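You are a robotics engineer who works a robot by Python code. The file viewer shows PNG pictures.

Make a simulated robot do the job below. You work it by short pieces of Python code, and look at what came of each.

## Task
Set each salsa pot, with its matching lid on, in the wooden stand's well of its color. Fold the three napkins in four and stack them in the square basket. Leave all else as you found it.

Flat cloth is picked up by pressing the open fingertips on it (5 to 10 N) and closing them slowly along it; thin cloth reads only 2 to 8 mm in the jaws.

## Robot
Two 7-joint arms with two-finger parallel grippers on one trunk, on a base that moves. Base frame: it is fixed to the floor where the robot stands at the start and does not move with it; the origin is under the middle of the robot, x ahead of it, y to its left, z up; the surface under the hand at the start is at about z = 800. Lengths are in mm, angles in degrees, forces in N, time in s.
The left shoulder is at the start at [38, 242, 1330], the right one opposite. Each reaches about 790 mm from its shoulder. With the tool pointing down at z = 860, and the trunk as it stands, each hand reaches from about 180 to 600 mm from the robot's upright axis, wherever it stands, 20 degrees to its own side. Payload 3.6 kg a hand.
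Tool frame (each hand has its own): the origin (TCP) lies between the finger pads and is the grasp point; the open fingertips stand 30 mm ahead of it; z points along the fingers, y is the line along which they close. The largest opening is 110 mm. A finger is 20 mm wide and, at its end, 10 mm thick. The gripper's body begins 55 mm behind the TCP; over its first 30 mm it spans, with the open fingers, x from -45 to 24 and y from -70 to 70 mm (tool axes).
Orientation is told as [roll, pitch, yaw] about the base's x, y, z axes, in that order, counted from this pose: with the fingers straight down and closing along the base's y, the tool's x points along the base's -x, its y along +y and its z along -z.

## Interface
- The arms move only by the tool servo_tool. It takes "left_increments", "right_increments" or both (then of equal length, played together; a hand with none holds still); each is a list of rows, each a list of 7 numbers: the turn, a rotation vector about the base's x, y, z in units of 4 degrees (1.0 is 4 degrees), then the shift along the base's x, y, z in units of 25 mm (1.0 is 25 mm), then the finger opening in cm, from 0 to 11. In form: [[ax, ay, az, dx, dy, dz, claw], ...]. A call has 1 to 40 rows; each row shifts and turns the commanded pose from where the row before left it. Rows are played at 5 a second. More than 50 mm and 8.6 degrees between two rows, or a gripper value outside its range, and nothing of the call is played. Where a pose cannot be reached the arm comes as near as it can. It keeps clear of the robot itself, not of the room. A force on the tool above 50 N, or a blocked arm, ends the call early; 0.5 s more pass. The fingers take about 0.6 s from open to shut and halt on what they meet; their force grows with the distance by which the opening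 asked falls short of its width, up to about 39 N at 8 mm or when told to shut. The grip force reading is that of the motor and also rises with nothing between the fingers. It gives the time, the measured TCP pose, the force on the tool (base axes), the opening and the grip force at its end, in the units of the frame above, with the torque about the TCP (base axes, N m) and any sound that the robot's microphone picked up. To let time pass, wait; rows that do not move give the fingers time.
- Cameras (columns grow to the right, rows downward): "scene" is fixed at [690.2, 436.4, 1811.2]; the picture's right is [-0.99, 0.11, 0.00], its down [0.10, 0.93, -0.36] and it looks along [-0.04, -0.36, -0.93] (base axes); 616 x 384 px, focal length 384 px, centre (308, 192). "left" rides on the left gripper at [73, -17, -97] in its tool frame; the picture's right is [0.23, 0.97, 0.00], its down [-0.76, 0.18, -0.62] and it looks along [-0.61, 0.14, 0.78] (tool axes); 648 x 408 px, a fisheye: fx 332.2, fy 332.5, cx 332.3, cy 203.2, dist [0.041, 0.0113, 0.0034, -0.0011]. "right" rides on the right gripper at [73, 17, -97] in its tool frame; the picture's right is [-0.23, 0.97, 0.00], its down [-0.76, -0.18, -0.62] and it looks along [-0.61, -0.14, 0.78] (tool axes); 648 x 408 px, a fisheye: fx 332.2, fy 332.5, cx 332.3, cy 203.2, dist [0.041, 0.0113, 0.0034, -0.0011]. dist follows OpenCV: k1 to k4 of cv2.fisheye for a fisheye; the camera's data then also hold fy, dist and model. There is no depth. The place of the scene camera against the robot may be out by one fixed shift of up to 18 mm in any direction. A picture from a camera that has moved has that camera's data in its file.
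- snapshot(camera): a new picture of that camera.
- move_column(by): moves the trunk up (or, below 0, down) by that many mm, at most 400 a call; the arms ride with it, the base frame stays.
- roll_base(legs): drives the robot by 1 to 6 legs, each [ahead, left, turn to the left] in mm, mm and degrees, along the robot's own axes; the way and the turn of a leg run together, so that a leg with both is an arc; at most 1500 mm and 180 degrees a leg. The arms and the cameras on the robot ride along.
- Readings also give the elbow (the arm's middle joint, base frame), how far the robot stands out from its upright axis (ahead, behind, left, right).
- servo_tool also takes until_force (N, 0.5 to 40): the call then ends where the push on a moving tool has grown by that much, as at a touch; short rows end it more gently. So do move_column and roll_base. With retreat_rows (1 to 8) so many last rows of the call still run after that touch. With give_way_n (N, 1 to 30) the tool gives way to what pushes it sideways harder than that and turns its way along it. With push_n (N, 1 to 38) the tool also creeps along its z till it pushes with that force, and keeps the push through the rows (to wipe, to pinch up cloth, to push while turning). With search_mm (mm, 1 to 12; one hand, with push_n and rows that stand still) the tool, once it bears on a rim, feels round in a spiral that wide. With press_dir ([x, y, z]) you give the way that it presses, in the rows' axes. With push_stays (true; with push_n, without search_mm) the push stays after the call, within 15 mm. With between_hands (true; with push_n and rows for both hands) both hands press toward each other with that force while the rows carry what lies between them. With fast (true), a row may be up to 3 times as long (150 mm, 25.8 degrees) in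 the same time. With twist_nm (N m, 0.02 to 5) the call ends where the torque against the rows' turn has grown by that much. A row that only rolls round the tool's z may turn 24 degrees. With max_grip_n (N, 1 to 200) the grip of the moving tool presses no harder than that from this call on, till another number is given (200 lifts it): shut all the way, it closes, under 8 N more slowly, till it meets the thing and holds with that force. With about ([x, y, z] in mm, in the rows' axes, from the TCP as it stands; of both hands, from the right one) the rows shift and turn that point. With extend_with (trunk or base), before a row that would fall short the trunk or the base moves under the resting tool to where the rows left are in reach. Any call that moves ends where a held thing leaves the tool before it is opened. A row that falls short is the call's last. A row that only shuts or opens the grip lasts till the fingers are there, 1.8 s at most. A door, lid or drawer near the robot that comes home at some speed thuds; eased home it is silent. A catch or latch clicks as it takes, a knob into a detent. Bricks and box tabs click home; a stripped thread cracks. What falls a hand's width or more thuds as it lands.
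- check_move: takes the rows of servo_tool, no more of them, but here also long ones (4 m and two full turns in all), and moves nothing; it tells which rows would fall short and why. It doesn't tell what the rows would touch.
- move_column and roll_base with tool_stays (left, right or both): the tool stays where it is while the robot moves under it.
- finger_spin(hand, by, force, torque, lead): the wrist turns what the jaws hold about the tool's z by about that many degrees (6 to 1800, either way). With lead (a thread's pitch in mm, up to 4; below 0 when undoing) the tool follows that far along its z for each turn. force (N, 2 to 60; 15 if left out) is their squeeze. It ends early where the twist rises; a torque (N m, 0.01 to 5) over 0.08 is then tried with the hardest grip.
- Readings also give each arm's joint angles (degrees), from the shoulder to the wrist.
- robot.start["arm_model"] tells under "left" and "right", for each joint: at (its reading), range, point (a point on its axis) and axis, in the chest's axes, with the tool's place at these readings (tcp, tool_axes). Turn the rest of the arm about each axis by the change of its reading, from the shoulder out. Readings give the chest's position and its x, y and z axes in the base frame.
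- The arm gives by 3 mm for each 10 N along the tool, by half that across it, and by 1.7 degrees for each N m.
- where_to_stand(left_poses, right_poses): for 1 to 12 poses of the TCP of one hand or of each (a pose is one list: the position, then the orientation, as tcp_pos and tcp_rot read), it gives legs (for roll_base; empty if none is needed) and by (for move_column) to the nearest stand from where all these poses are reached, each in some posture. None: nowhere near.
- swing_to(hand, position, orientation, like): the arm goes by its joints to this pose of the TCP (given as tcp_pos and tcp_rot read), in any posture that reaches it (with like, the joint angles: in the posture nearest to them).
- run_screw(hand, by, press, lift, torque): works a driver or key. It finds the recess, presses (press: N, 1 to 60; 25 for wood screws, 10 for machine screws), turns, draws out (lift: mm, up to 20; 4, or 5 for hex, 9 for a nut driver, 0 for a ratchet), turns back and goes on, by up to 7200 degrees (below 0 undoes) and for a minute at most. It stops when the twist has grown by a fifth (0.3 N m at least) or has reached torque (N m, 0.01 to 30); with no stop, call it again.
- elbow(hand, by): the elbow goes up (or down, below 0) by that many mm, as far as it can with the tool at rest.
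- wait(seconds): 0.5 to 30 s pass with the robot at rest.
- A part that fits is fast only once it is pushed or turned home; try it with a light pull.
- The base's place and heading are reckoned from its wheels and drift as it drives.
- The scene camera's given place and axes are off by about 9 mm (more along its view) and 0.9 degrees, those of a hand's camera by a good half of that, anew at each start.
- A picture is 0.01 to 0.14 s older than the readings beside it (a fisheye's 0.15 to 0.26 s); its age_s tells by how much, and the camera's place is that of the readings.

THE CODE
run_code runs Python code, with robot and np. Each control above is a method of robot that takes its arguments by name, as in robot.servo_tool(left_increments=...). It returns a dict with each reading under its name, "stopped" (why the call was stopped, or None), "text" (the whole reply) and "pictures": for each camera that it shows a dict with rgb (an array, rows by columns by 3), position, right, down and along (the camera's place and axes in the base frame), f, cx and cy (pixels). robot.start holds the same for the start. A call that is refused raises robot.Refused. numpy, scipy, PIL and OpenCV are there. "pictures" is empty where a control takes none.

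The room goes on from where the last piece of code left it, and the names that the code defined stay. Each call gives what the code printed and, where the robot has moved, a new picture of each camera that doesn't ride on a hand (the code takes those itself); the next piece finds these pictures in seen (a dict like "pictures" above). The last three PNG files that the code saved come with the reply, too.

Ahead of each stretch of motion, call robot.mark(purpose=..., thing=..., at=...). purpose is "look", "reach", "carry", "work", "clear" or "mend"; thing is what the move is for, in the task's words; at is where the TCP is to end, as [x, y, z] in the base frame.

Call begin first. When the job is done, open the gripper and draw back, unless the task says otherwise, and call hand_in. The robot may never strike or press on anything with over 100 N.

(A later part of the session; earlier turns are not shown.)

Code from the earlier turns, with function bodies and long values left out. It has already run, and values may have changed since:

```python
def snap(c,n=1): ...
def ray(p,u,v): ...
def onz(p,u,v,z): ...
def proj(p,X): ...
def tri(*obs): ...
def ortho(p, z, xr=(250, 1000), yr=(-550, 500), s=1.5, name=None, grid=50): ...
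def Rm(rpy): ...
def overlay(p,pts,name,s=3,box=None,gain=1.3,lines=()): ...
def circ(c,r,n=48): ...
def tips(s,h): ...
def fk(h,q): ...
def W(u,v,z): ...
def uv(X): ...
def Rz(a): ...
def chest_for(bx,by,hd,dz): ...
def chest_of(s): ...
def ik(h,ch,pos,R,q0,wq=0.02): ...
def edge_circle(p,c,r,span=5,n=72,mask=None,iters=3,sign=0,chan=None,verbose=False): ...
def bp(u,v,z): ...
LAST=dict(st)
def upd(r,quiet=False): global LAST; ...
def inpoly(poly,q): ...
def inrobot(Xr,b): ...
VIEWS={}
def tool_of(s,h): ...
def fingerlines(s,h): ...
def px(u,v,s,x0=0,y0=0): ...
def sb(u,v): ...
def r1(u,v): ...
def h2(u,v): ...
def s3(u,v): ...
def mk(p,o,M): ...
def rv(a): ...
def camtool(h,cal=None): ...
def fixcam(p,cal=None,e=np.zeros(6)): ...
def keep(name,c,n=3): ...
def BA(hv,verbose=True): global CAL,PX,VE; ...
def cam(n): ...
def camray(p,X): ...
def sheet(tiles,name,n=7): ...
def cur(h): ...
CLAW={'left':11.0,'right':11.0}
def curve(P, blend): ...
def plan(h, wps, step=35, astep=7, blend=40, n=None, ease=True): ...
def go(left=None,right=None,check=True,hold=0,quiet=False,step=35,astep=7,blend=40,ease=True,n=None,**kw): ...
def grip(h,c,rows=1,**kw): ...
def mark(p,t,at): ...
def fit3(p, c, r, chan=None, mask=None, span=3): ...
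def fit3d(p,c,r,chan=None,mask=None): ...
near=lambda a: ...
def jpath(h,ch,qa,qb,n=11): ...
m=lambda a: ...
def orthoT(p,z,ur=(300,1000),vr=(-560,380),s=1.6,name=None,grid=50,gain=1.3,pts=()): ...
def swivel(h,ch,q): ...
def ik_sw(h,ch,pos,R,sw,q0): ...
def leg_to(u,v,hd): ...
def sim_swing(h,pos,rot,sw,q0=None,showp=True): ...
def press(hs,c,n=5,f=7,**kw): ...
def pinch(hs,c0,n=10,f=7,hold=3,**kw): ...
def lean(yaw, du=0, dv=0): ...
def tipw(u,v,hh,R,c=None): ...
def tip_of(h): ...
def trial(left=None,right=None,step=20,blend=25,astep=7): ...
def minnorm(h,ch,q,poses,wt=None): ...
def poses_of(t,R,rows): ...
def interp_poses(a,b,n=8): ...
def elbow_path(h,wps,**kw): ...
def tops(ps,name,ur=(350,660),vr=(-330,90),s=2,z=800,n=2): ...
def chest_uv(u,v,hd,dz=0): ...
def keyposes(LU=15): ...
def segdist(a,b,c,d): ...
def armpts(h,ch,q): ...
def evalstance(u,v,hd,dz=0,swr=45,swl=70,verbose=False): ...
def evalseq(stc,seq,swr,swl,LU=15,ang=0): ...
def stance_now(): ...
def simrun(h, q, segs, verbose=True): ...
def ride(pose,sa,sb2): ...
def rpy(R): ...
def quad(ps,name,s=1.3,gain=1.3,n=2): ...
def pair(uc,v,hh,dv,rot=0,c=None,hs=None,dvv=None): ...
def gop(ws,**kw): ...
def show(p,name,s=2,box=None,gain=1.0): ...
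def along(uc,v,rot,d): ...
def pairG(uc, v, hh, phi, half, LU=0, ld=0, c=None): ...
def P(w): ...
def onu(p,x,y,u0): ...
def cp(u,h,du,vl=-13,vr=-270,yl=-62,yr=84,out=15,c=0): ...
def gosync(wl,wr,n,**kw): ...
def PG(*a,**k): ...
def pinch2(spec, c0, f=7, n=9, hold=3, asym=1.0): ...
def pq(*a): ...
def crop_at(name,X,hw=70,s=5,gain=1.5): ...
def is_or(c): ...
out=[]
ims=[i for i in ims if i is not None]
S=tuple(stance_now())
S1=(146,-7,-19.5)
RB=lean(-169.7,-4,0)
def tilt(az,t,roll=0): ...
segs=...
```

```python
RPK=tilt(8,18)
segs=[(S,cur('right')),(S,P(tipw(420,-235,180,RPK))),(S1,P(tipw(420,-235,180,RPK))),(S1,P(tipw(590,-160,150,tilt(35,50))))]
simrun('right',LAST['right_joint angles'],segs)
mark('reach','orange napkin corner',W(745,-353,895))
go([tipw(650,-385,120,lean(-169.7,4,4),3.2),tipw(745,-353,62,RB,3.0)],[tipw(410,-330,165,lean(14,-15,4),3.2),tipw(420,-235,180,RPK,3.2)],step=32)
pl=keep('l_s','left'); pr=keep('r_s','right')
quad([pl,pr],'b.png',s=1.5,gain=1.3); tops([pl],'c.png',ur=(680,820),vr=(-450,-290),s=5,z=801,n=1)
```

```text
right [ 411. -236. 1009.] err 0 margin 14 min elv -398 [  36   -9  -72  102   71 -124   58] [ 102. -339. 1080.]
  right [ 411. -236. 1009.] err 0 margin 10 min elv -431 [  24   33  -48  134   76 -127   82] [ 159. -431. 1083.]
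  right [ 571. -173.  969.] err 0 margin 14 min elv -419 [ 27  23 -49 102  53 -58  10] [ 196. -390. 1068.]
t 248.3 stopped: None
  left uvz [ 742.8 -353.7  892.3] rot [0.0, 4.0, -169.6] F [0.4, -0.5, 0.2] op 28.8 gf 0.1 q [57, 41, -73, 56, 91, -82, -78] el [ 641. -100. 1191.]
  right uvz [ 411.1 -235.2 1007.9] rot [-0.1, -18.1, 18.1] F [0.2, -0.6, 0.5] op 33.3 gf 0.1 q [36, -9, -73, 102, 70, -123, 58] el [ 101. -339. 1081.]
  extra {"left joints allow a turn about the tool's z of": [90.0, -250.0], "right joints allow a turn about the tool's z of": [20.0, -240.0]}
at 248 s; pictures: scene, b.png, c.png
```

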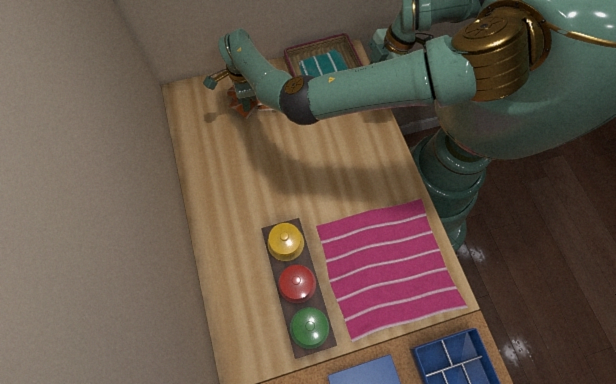

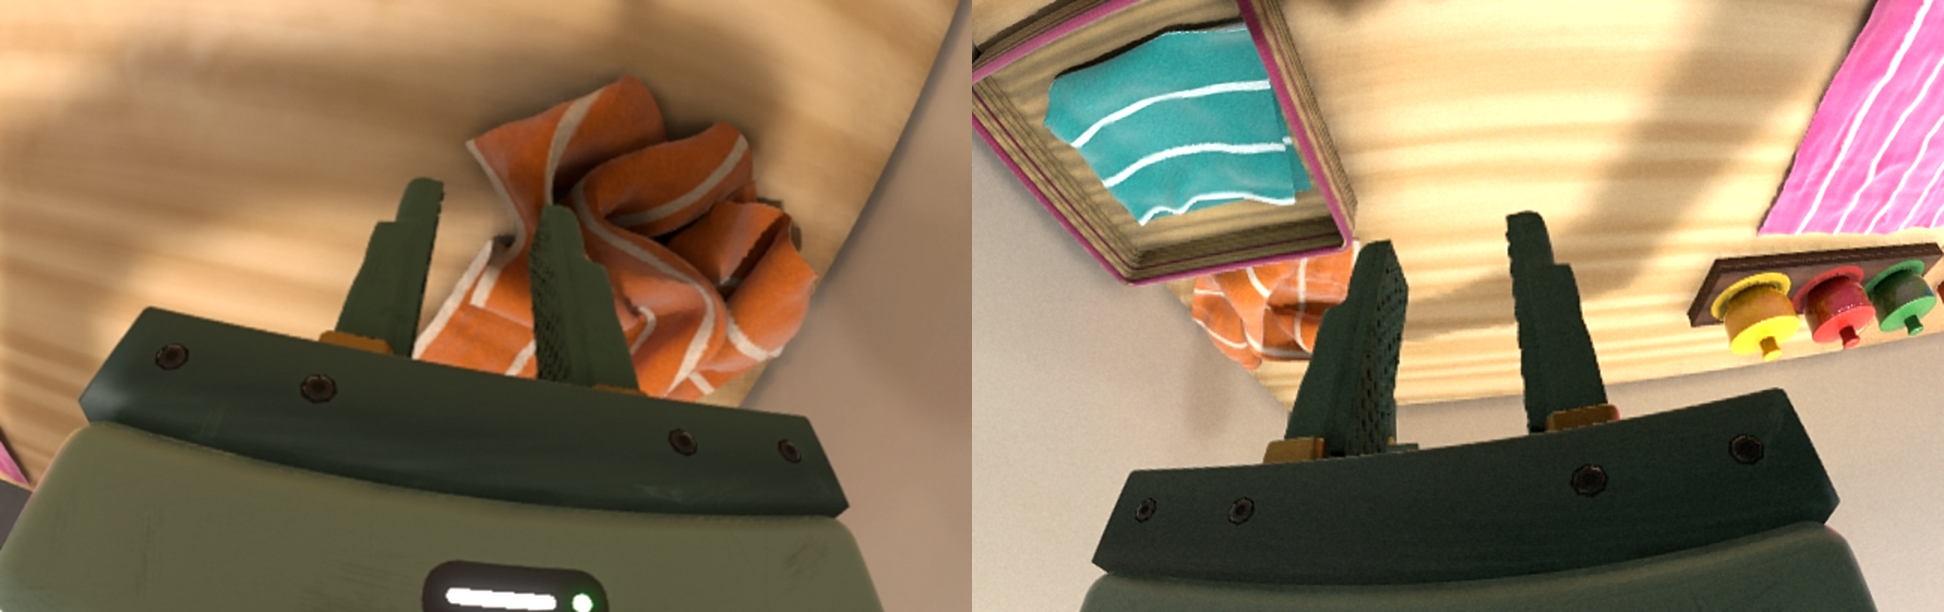

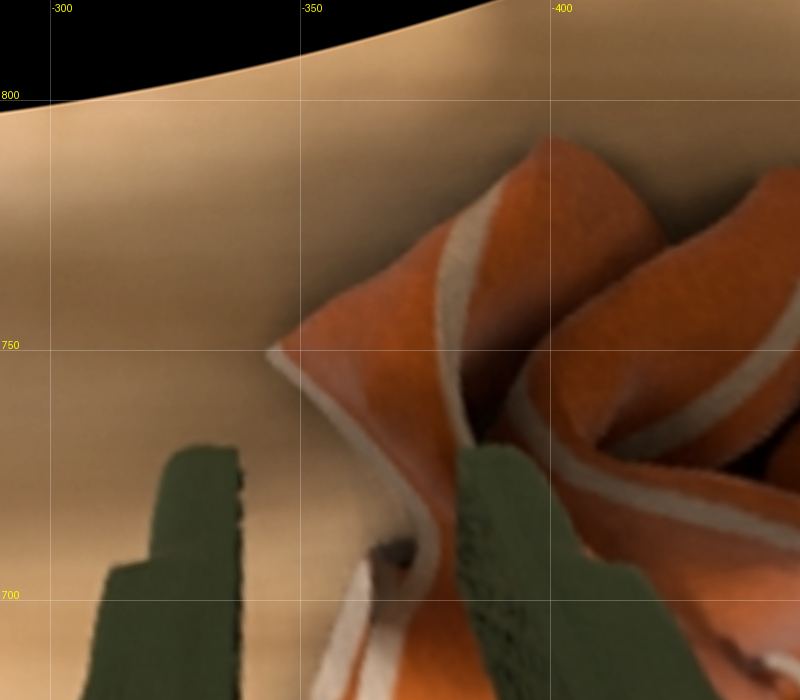

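```python
show(VIEWS['l_s'],'a.png',6,(270,30,550,270),1.7)
f=fixcam(VIEWS['l_s']); print(uv(f['position']))
g=fixcam(VIEWS['r_b']); 
print('B',*[ (uv(a[0]),a[1]) for a in [tri((f,*px(467,143,1.5)),(g,*px(597,772,5)))]])
```

```text
[ 807.2 -340.3  999.1]
B (array([ 747.8, -341.2,  794.7]), [2.6, 2.6])
at 248 s; pictures: a.png
```

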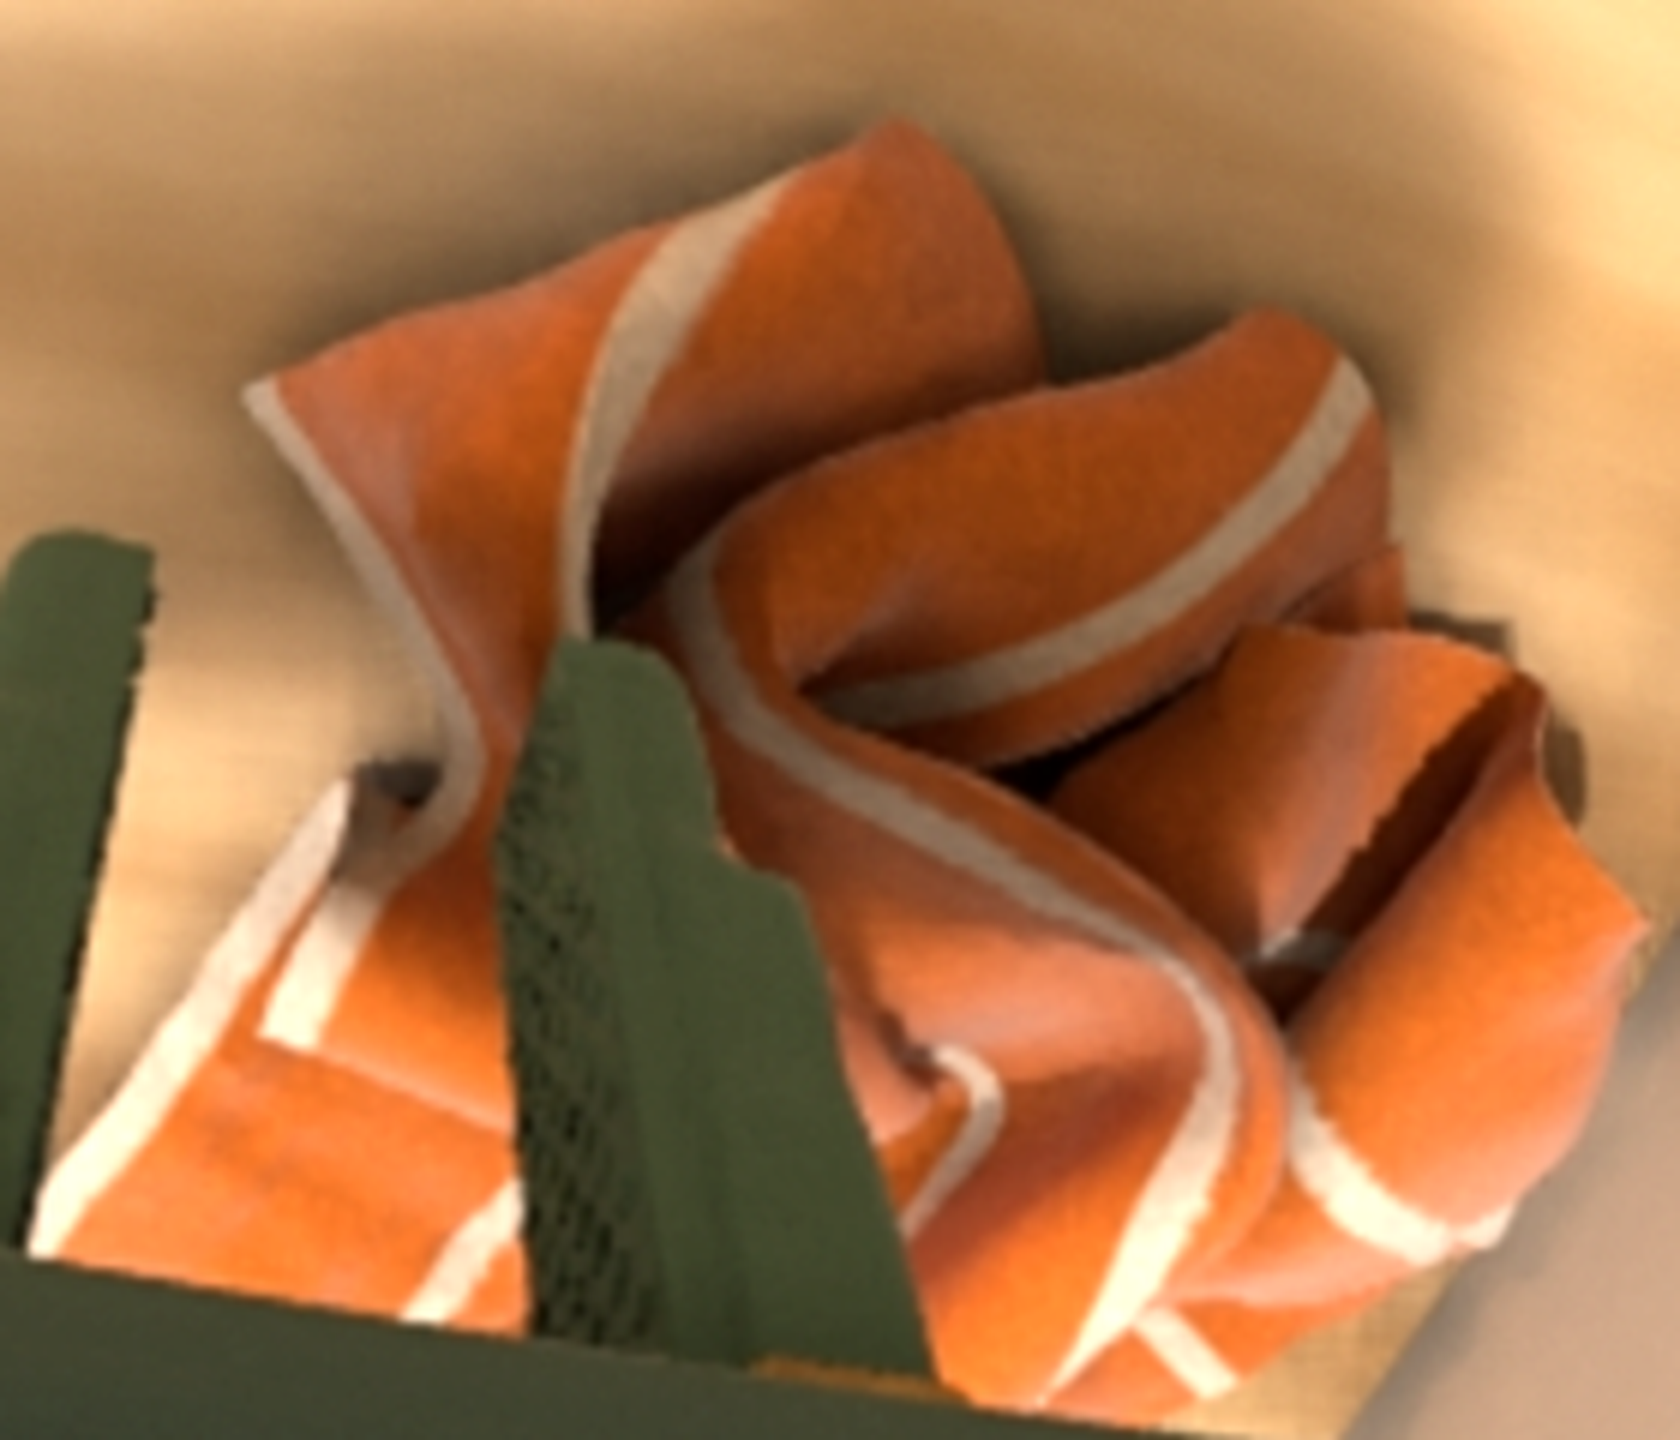

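```python
RB=lean(-169.7,0,0)
go([tipw(747.5,-358,35,RB,2.5),tipw(747.5,-358,8,RB,2.5)],step=18,blend=10,quiet=True)
mark('work','orange napkin corner',W(747.5,-358,831))
press(['left'],2.5,n=6)
pl=keep('l_t','left'); show(pl,'a.png',5,(220,30,520,270),1.8); print(tip_of('left'))
```

```text
t 251.6 stopped: None
  left uvz [ 747.9 -358.4  835.6] rot [0.5, -0.1, -169.7] F [-0.6, 0.8, 7.9] op 25.0 gf 0.0 q [56, 27, -68, 26, 93, -73, -100] el [ 596. -155. 1167.]
  right uvz [ 410.7 -235.4 1008. ] rot [-0.1, -18.1, 18.2] F [0.1, -0.4, 0.7] op 33.3 gf 0.0 q [36, -9, -73, 102, 70, -123, 58] el [ 101. -339. 1081.]
  extra {'left_mean force': [0.16, 0.32, 5.27], 'right_mean force': [0.23, -0.4, 0.68], "left joints allow a turn about the tool's z of": [70.0, -270.0]}
[('left', [-0.03, 0.09, -0.02])]
[ 747.8 -358.7  805.6]
at 252 s; pictures: scene, a.png
```

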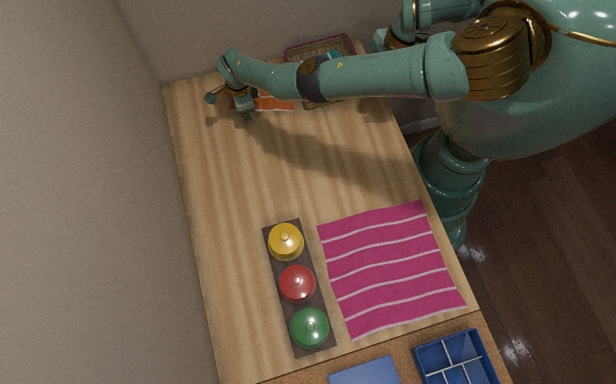

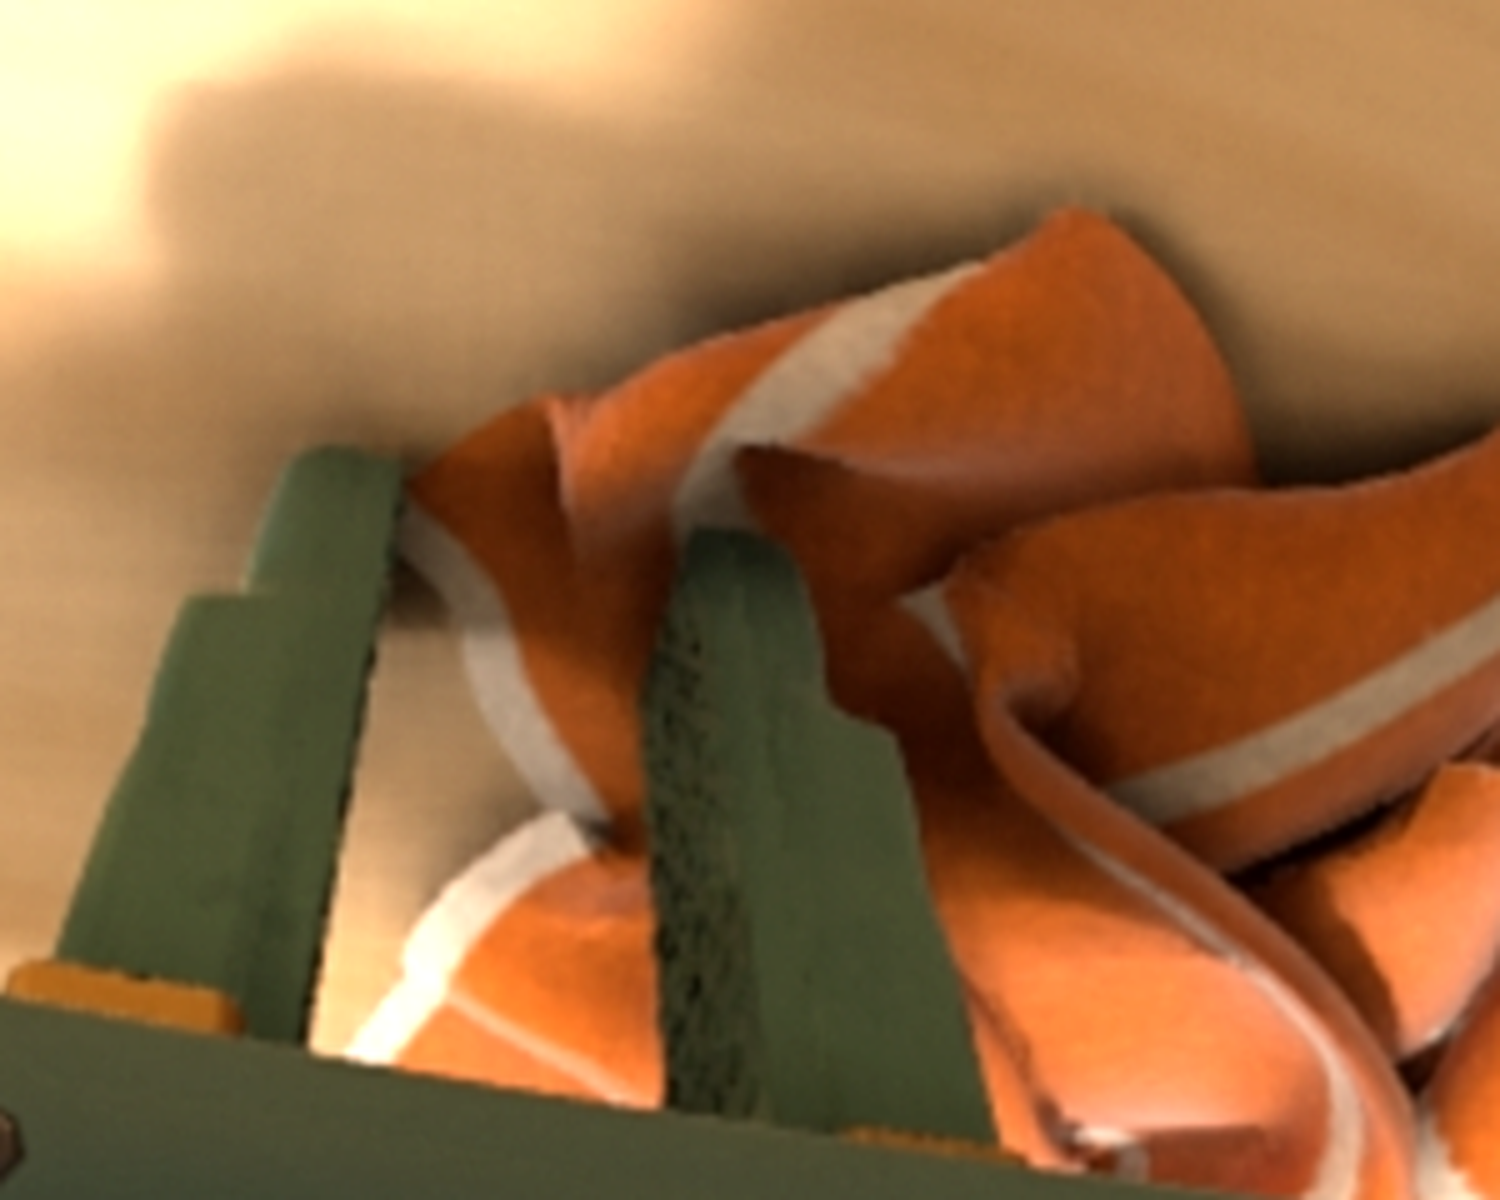

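```python
r=robot.servo_tool(left_increments=[[0,0,0,0,0,0,c] for c in(2.0,1.5,1.0,0,0,0)],push_n=5); CLAW['left']=0.0; upd(r)
mark('work','orange napkin: lift by its corner',W(740,-310,930))
go([tipw(747,-355,35,RB,0),tipw(740,-315,100,lean(-155,-5,6),0)],step=24,blend=15)
ps=keep('s_u','scene'); pl=keep('l_u','left'); pr=keep('r_u','right')
show(pl,'a.png',3,(120,0,648,300),1.6); show(pr,'b.png',4,(60,100,400,330),1.3)
```

```text
t 258.4 stopped: None
  left uvz [ 748.  -358.4  835.8] rot [0.5, 0.2, -169.6] F [0.7, -1.0, 3.5] op 1.9 gf 6.4 q [56, 27, -68, 27, 92, -73, -99] el [ 597. -152. 1166.]
  right uvz [ 411.  -235.8 1007.7] rot [-0.1, -18.1, 18.1] F [0.2, -0.6, 0.6] op 33.3 gf 0.1 q [36, -9, -73, 102, 70, -123, 58] el [ 101. -339. 1081.]
  extra {'left_mean force': [0.56, -0.88, 4.98], 'right_mean force': [0.16, -0.5, 0.73], "left joints allow a turn about the tool's z of": [70.0, -270.0]}
t 260.1 stopped: None
  left uvz [ 737.  -311.5  928.1] rot [6.6, 3.2, -155.0] F [0.5, -0.6, -0.3] op 1.6 gf 6.3 q [52, 56, -68, 80, 88, -80, -57] el [ 669.  -23. 1209.]
  right uvz [ 411.1 -235.9 1007.6] rot [0.0, -18.1, 18.1] F [0.4, -0.5, 0.6] op 33.3 gf 0.1 q [36, -9, -73, 102, 70, -123, 58] el [ 101. -339. 1081.]
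  extra {"left joints allow a turn about the tool's z of": [110.0, -220.0]}
at 260 s; pictures: scene, a.png, b.png
```

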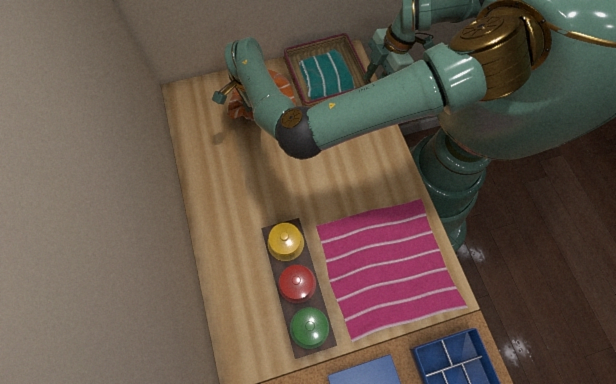

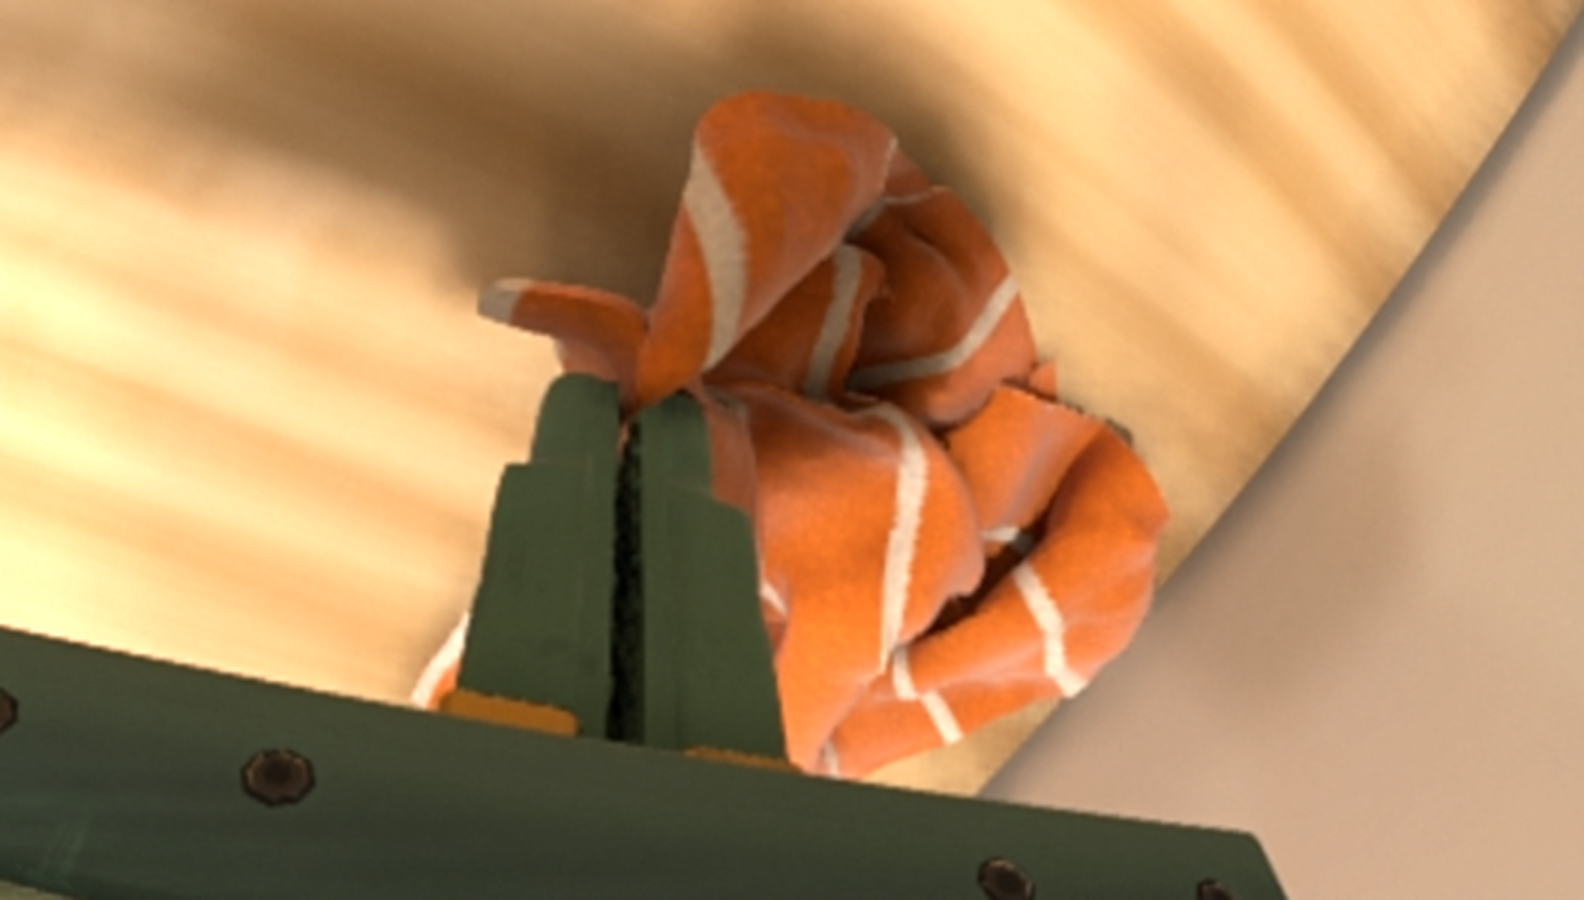

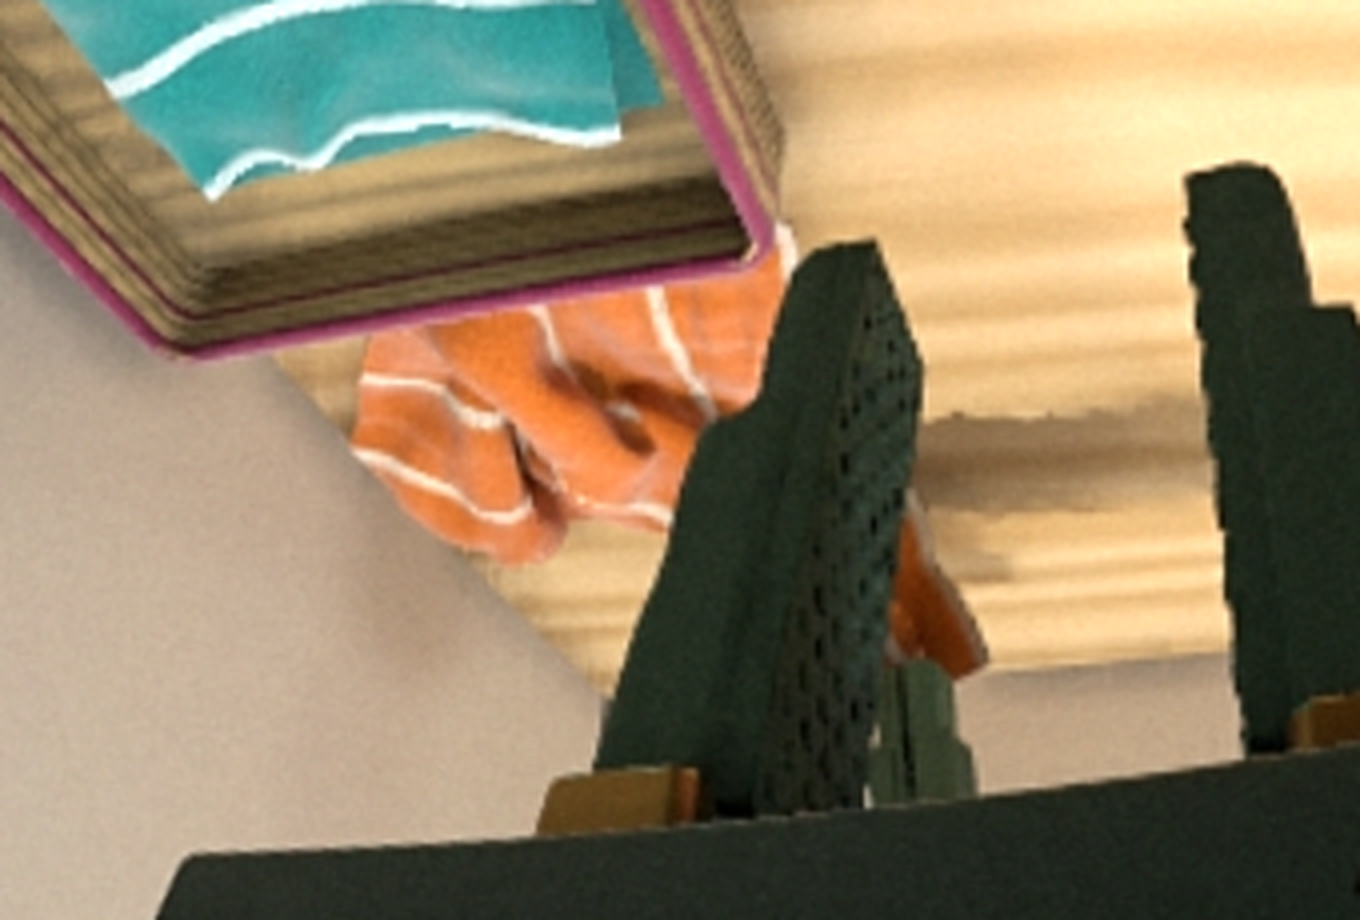

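```python
mark('carry','orange napkin to the free middle of the table',W(687,-207,1108))
go([tipw(722,-270,190,lean(-132,-10,10),0),tipw(695,-215,290,lean(-110,-15,15),0)],step=26,blend=15)
ps=keep('s_v','scene'); pl=keep('l_v','left'); pr=keep('r_v','right')
quad([pl,pr],'b.png',s=1.5,gain=1.3)
```

```text
t 263.5 stopped: None
  left uvz [ 686.6 -206.6 1117.3] rot [20.4, -5.1, -110.9] F [0.6, -0.6, 0.0] op 1.6 gf 5.3 q [55, 91, -60, 130, 92, -86, 11] el [ 669.  126. 1331.]
  right uvz [ 411.2 -235.7 1007.7] rot [-0.1, -18.1, 18.2] F [0.4, -0.4, 0.6] op 33.3 gf 0.0 q [36, -9, -73, 102, 70, -123, 58] el [ 101. -338. 1081.]
  extra {"left joints allow a turn about the tool's z of": [180.0, -160.0]}
at 264 s; pictures: scene, b.png
```

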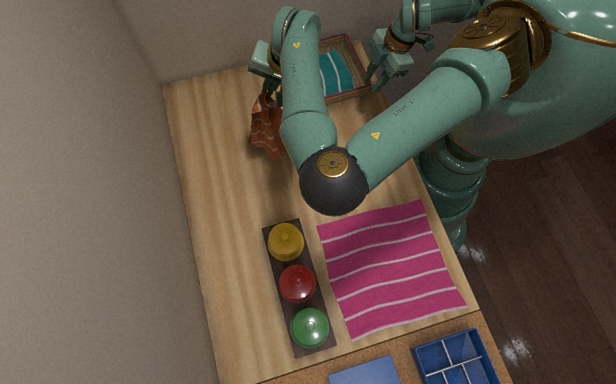

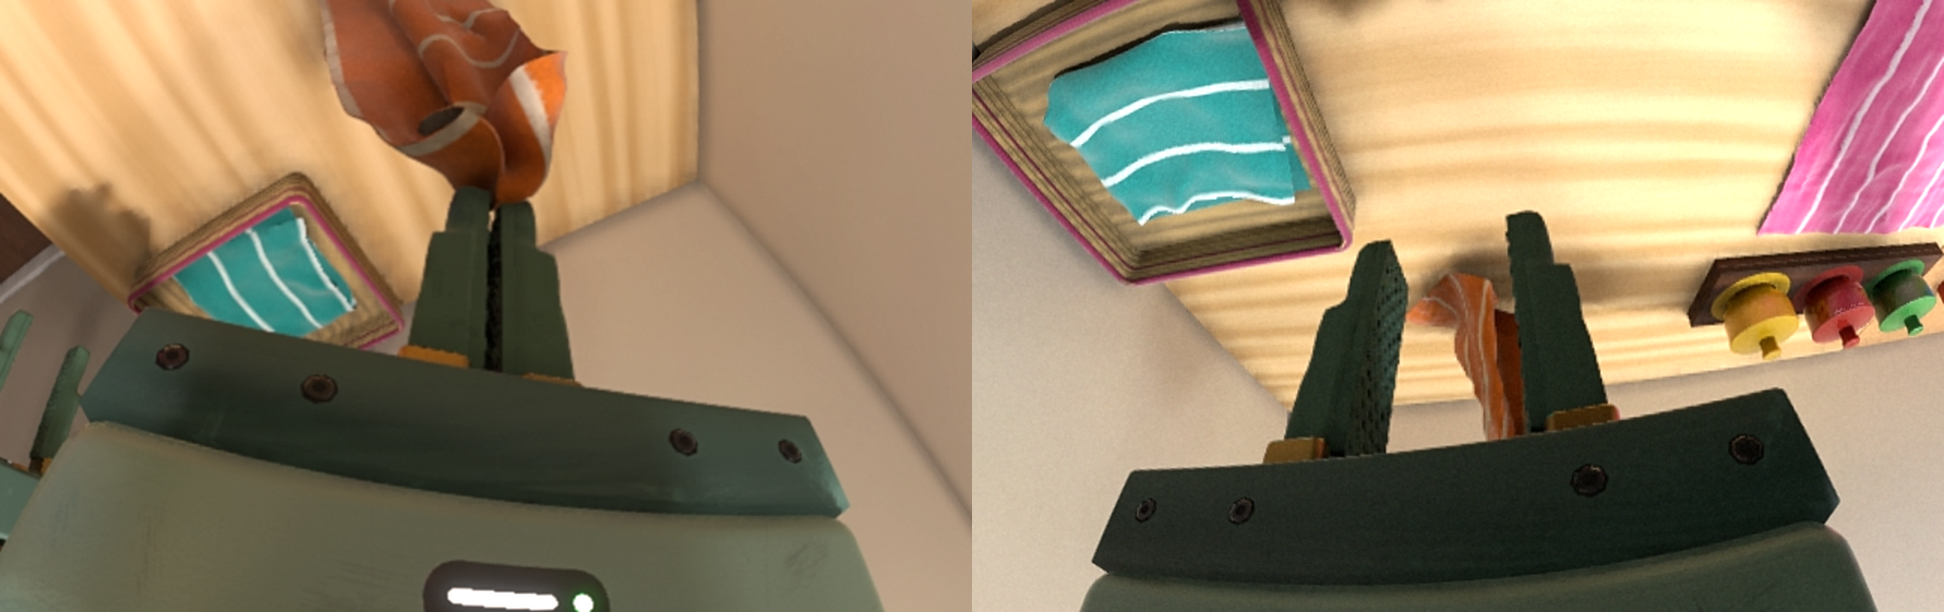

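```python
r=robot.roll_base(legs=[leg_to(*S1)],tool_stays='both'); upd(r); print(stance_now())
wl=[tipw(620,-140,400,lean(-80,-28,28),0)]; wr=[tipw(450,-265,215,tilt(28,52),3.2)]
print(elbow_path('right',wr),elbow_path('left',wl)); print(trial(wl,wr))
```

```text
t 271.1 stopped: None
  left uvz [ 687.2 -205.8 1117.2] rot [20.7, -5.2, -110.4] F [1.0, 0.2, 0.2] op 1.6 gf 5.9 q [76, 6, -69, 70, 86, -100, -12] el [ 548.  115. 1250.]
  right uvz [ 411.3 -236.  1008.1] rot [0.2, -18.3, 18.6] F [0.8, 0.0, 0.7] op 33.3 gf 0.1 q [24, 34, -49, 134, 75, -125, 80] el [ 158. -434. 1087.]
[146.3  -6.9 -19.4]
(array([  46., -489., 1140.]), array([  3.,  55., -32., 135.,  52., -52.,  22.]), array([  46., -489., 1140.]), array([  3.,  55., -32., 135.,  52., -52.,  22.])) (array([ 552.,  129., 1249.]), array([  75.,    9.,  -69.,   76.,   86., -101.,   -6.]), array([ 567.,  226., 1268.]), array([  78.,   27.,  -66.,  117.,   86., -109.,   44.]))
(9, 'every row is in reach')
at 271 s; pictures: scene
```

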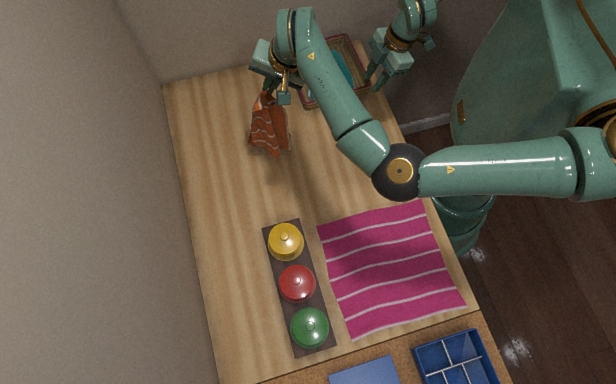

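```python
for tp,az,t in(((490,-215,215),20,50),((490,-200,200),15,50),((500,-200,230),20,55),((480,-180,200),10,45)):
    print(tp,az,t,elbow_path('right',[tipw(*tp,tilt(az,t),3.2)]))
```

```text
(490, -215, 215) 20 50 (array([ 108., -442., 1086.]), array([ 14.,  39., -43., 134.,  40., -73.,  43.]), array([ 108., -442., 1086.]), array([ 14.,  39., -43., 134.,  40., -73.,  43.]))
(490, -200, 200) 15 50 (array([ 152., -431., 1083.]), array([  22.,   34.,  -48.,  134.,   69., -120.,   76.]), array([ 112., -425., 1074.]), array([ 14.,  36., -49., 133.,  30., -76.,  51.]))
(500, -200, 230) 20 55 (array([ 111., -435., 1081.]), array([ 14.,  37., -45., 134.,  35., -69.,  43.]), array([ 111., -435., 1081.]), array([ 14.,  37., -45., 134.,  35., -69.,  43.]))
(480, -180, 200) 10 45 (array([ 155., -429., 1082.]), array([  23.,   33.,  -49.,  134.,   70., -122.,   78.]), array([ 137., -405., 1063.]), array([ 17.,  30., -54., 134.,  32., -92.,  64.]))
at 271 s; pictures: none, as the robot has not moved
```

```python
wl=[tipw(645,-140,405,lean(-80,-28,28),0)]; wr=[tipw(488,-200,215,tilt(16,50),3.2)]
mark('reach','orange napkin: its hanging corner',wr[0][0])
go(wl,wr,step=18,astep=5,hold=3)
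ps=keep('s_w','scene'); pl=keep('l_w','left'); pr=keep('r_w','right')
quad([pl,pr],'b.png',s=1.5,gain=1.4); show(ps,'a.png',7,(230,70,370,210),1.5)
```

```text
t 273.8 stopped: None
  left uvz [ 631.4 -126.2 1227.8] rot [30.5, -26.8, -87.3] F [0.9, 0.3, 0.1] op 1.6 gf 6.1 q [78, 27, -64, 113, 86, -106, 39] el [ 567.  228. 1269.]
  right uvz [ 465.7 -206.4 1034.3] rot [0.3, -50.0, 25.9] F [0.8, -0.4, 0.8] op 33.3 gf 0.0 q [15, 37, -48, 135, 34, -78, 52] el [ 118. -432. 1079.]
  extra {'left_mean force': [0.94, 0.23, 0.19], 'right_mean force': [0.87, -0.4, 0.9], "left joints allow a turn about the tool's z of": [210.0, -130.0], "right joints allow a turn about the tool's z of": [120.0, -310.0]}
at 275 s; pictures: scene, b.png, a.png
```

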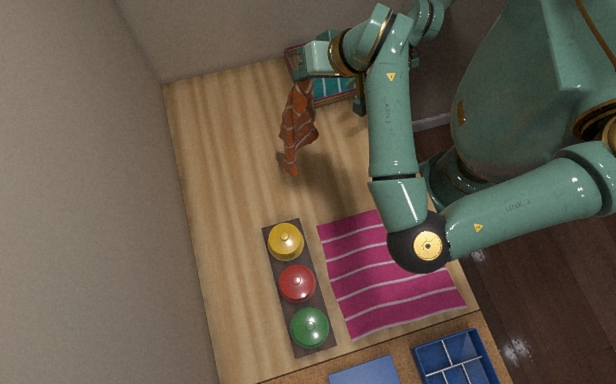

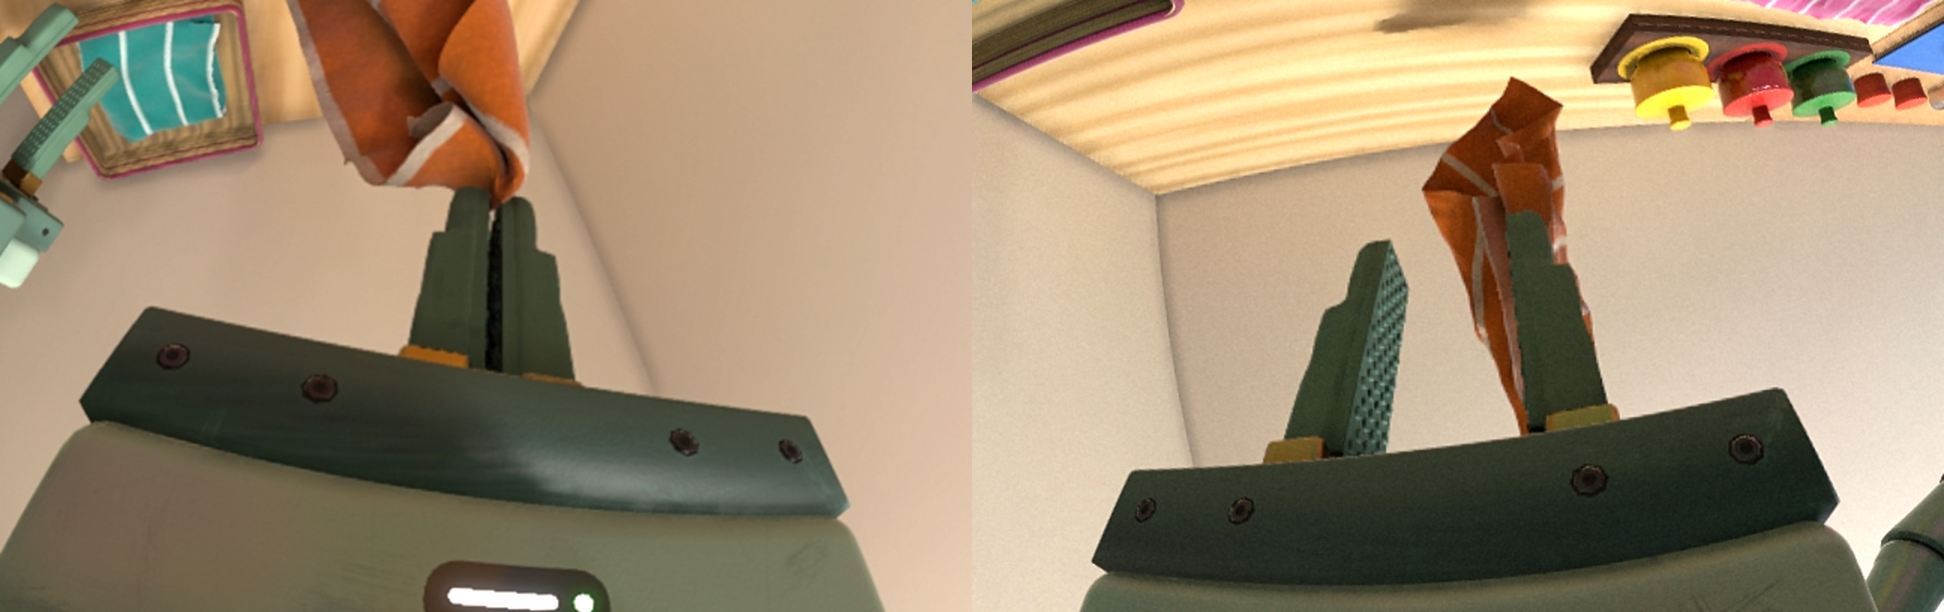

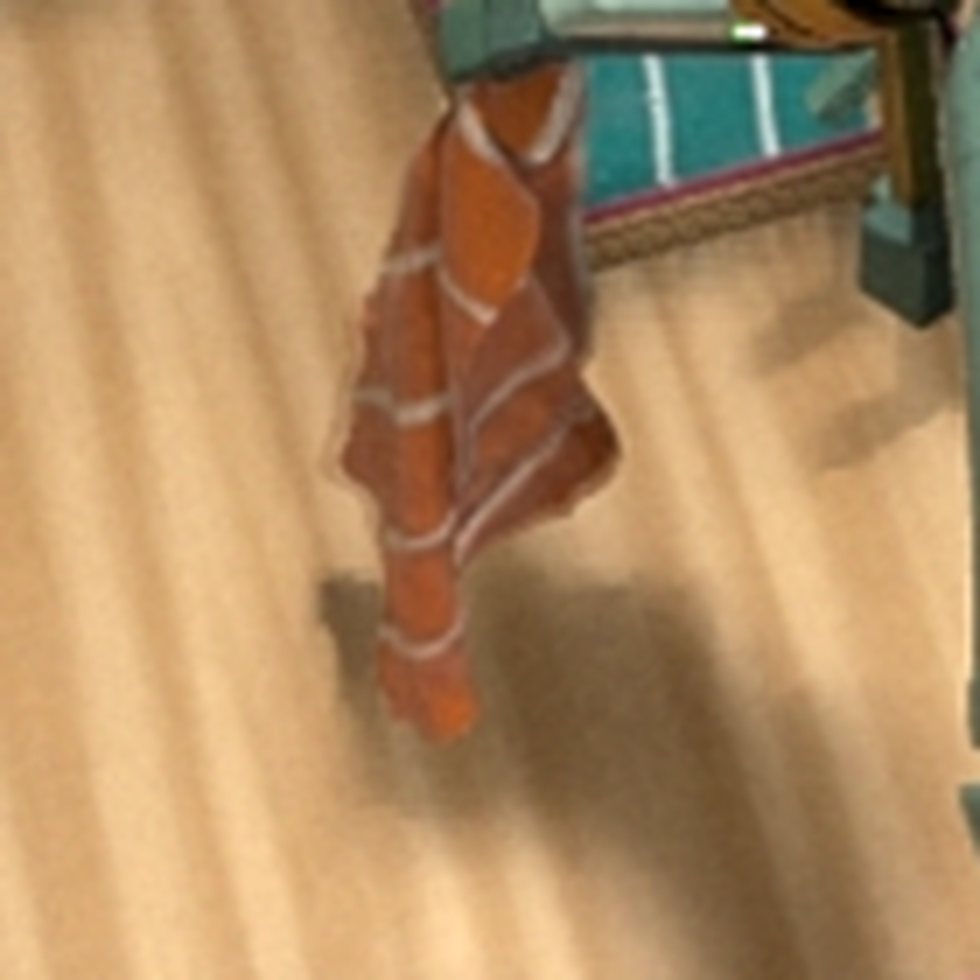

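```python
show(VIEWS['r_w'],'a.png',5,(270,30,450,300),1.9); show(VIEWS['l_w'],'b.png',6,(170,0,400,170),1.8)
f=fixcam(VIEWS['r_w']); s_=fixcam(VIEWS['s_w']); print(uv(f['position']))
X,e=tri((f,*px(1511-972,77,1.5)),(s_,*px(450,742,7,230,70))); print(uv(X),e)
```

```text
[ 341.8 -217.7 1034.8]
[ 674.2 -100.4  855.5] [12.7, 12.7]
at 275 s; pictures: a.png, b.png
```

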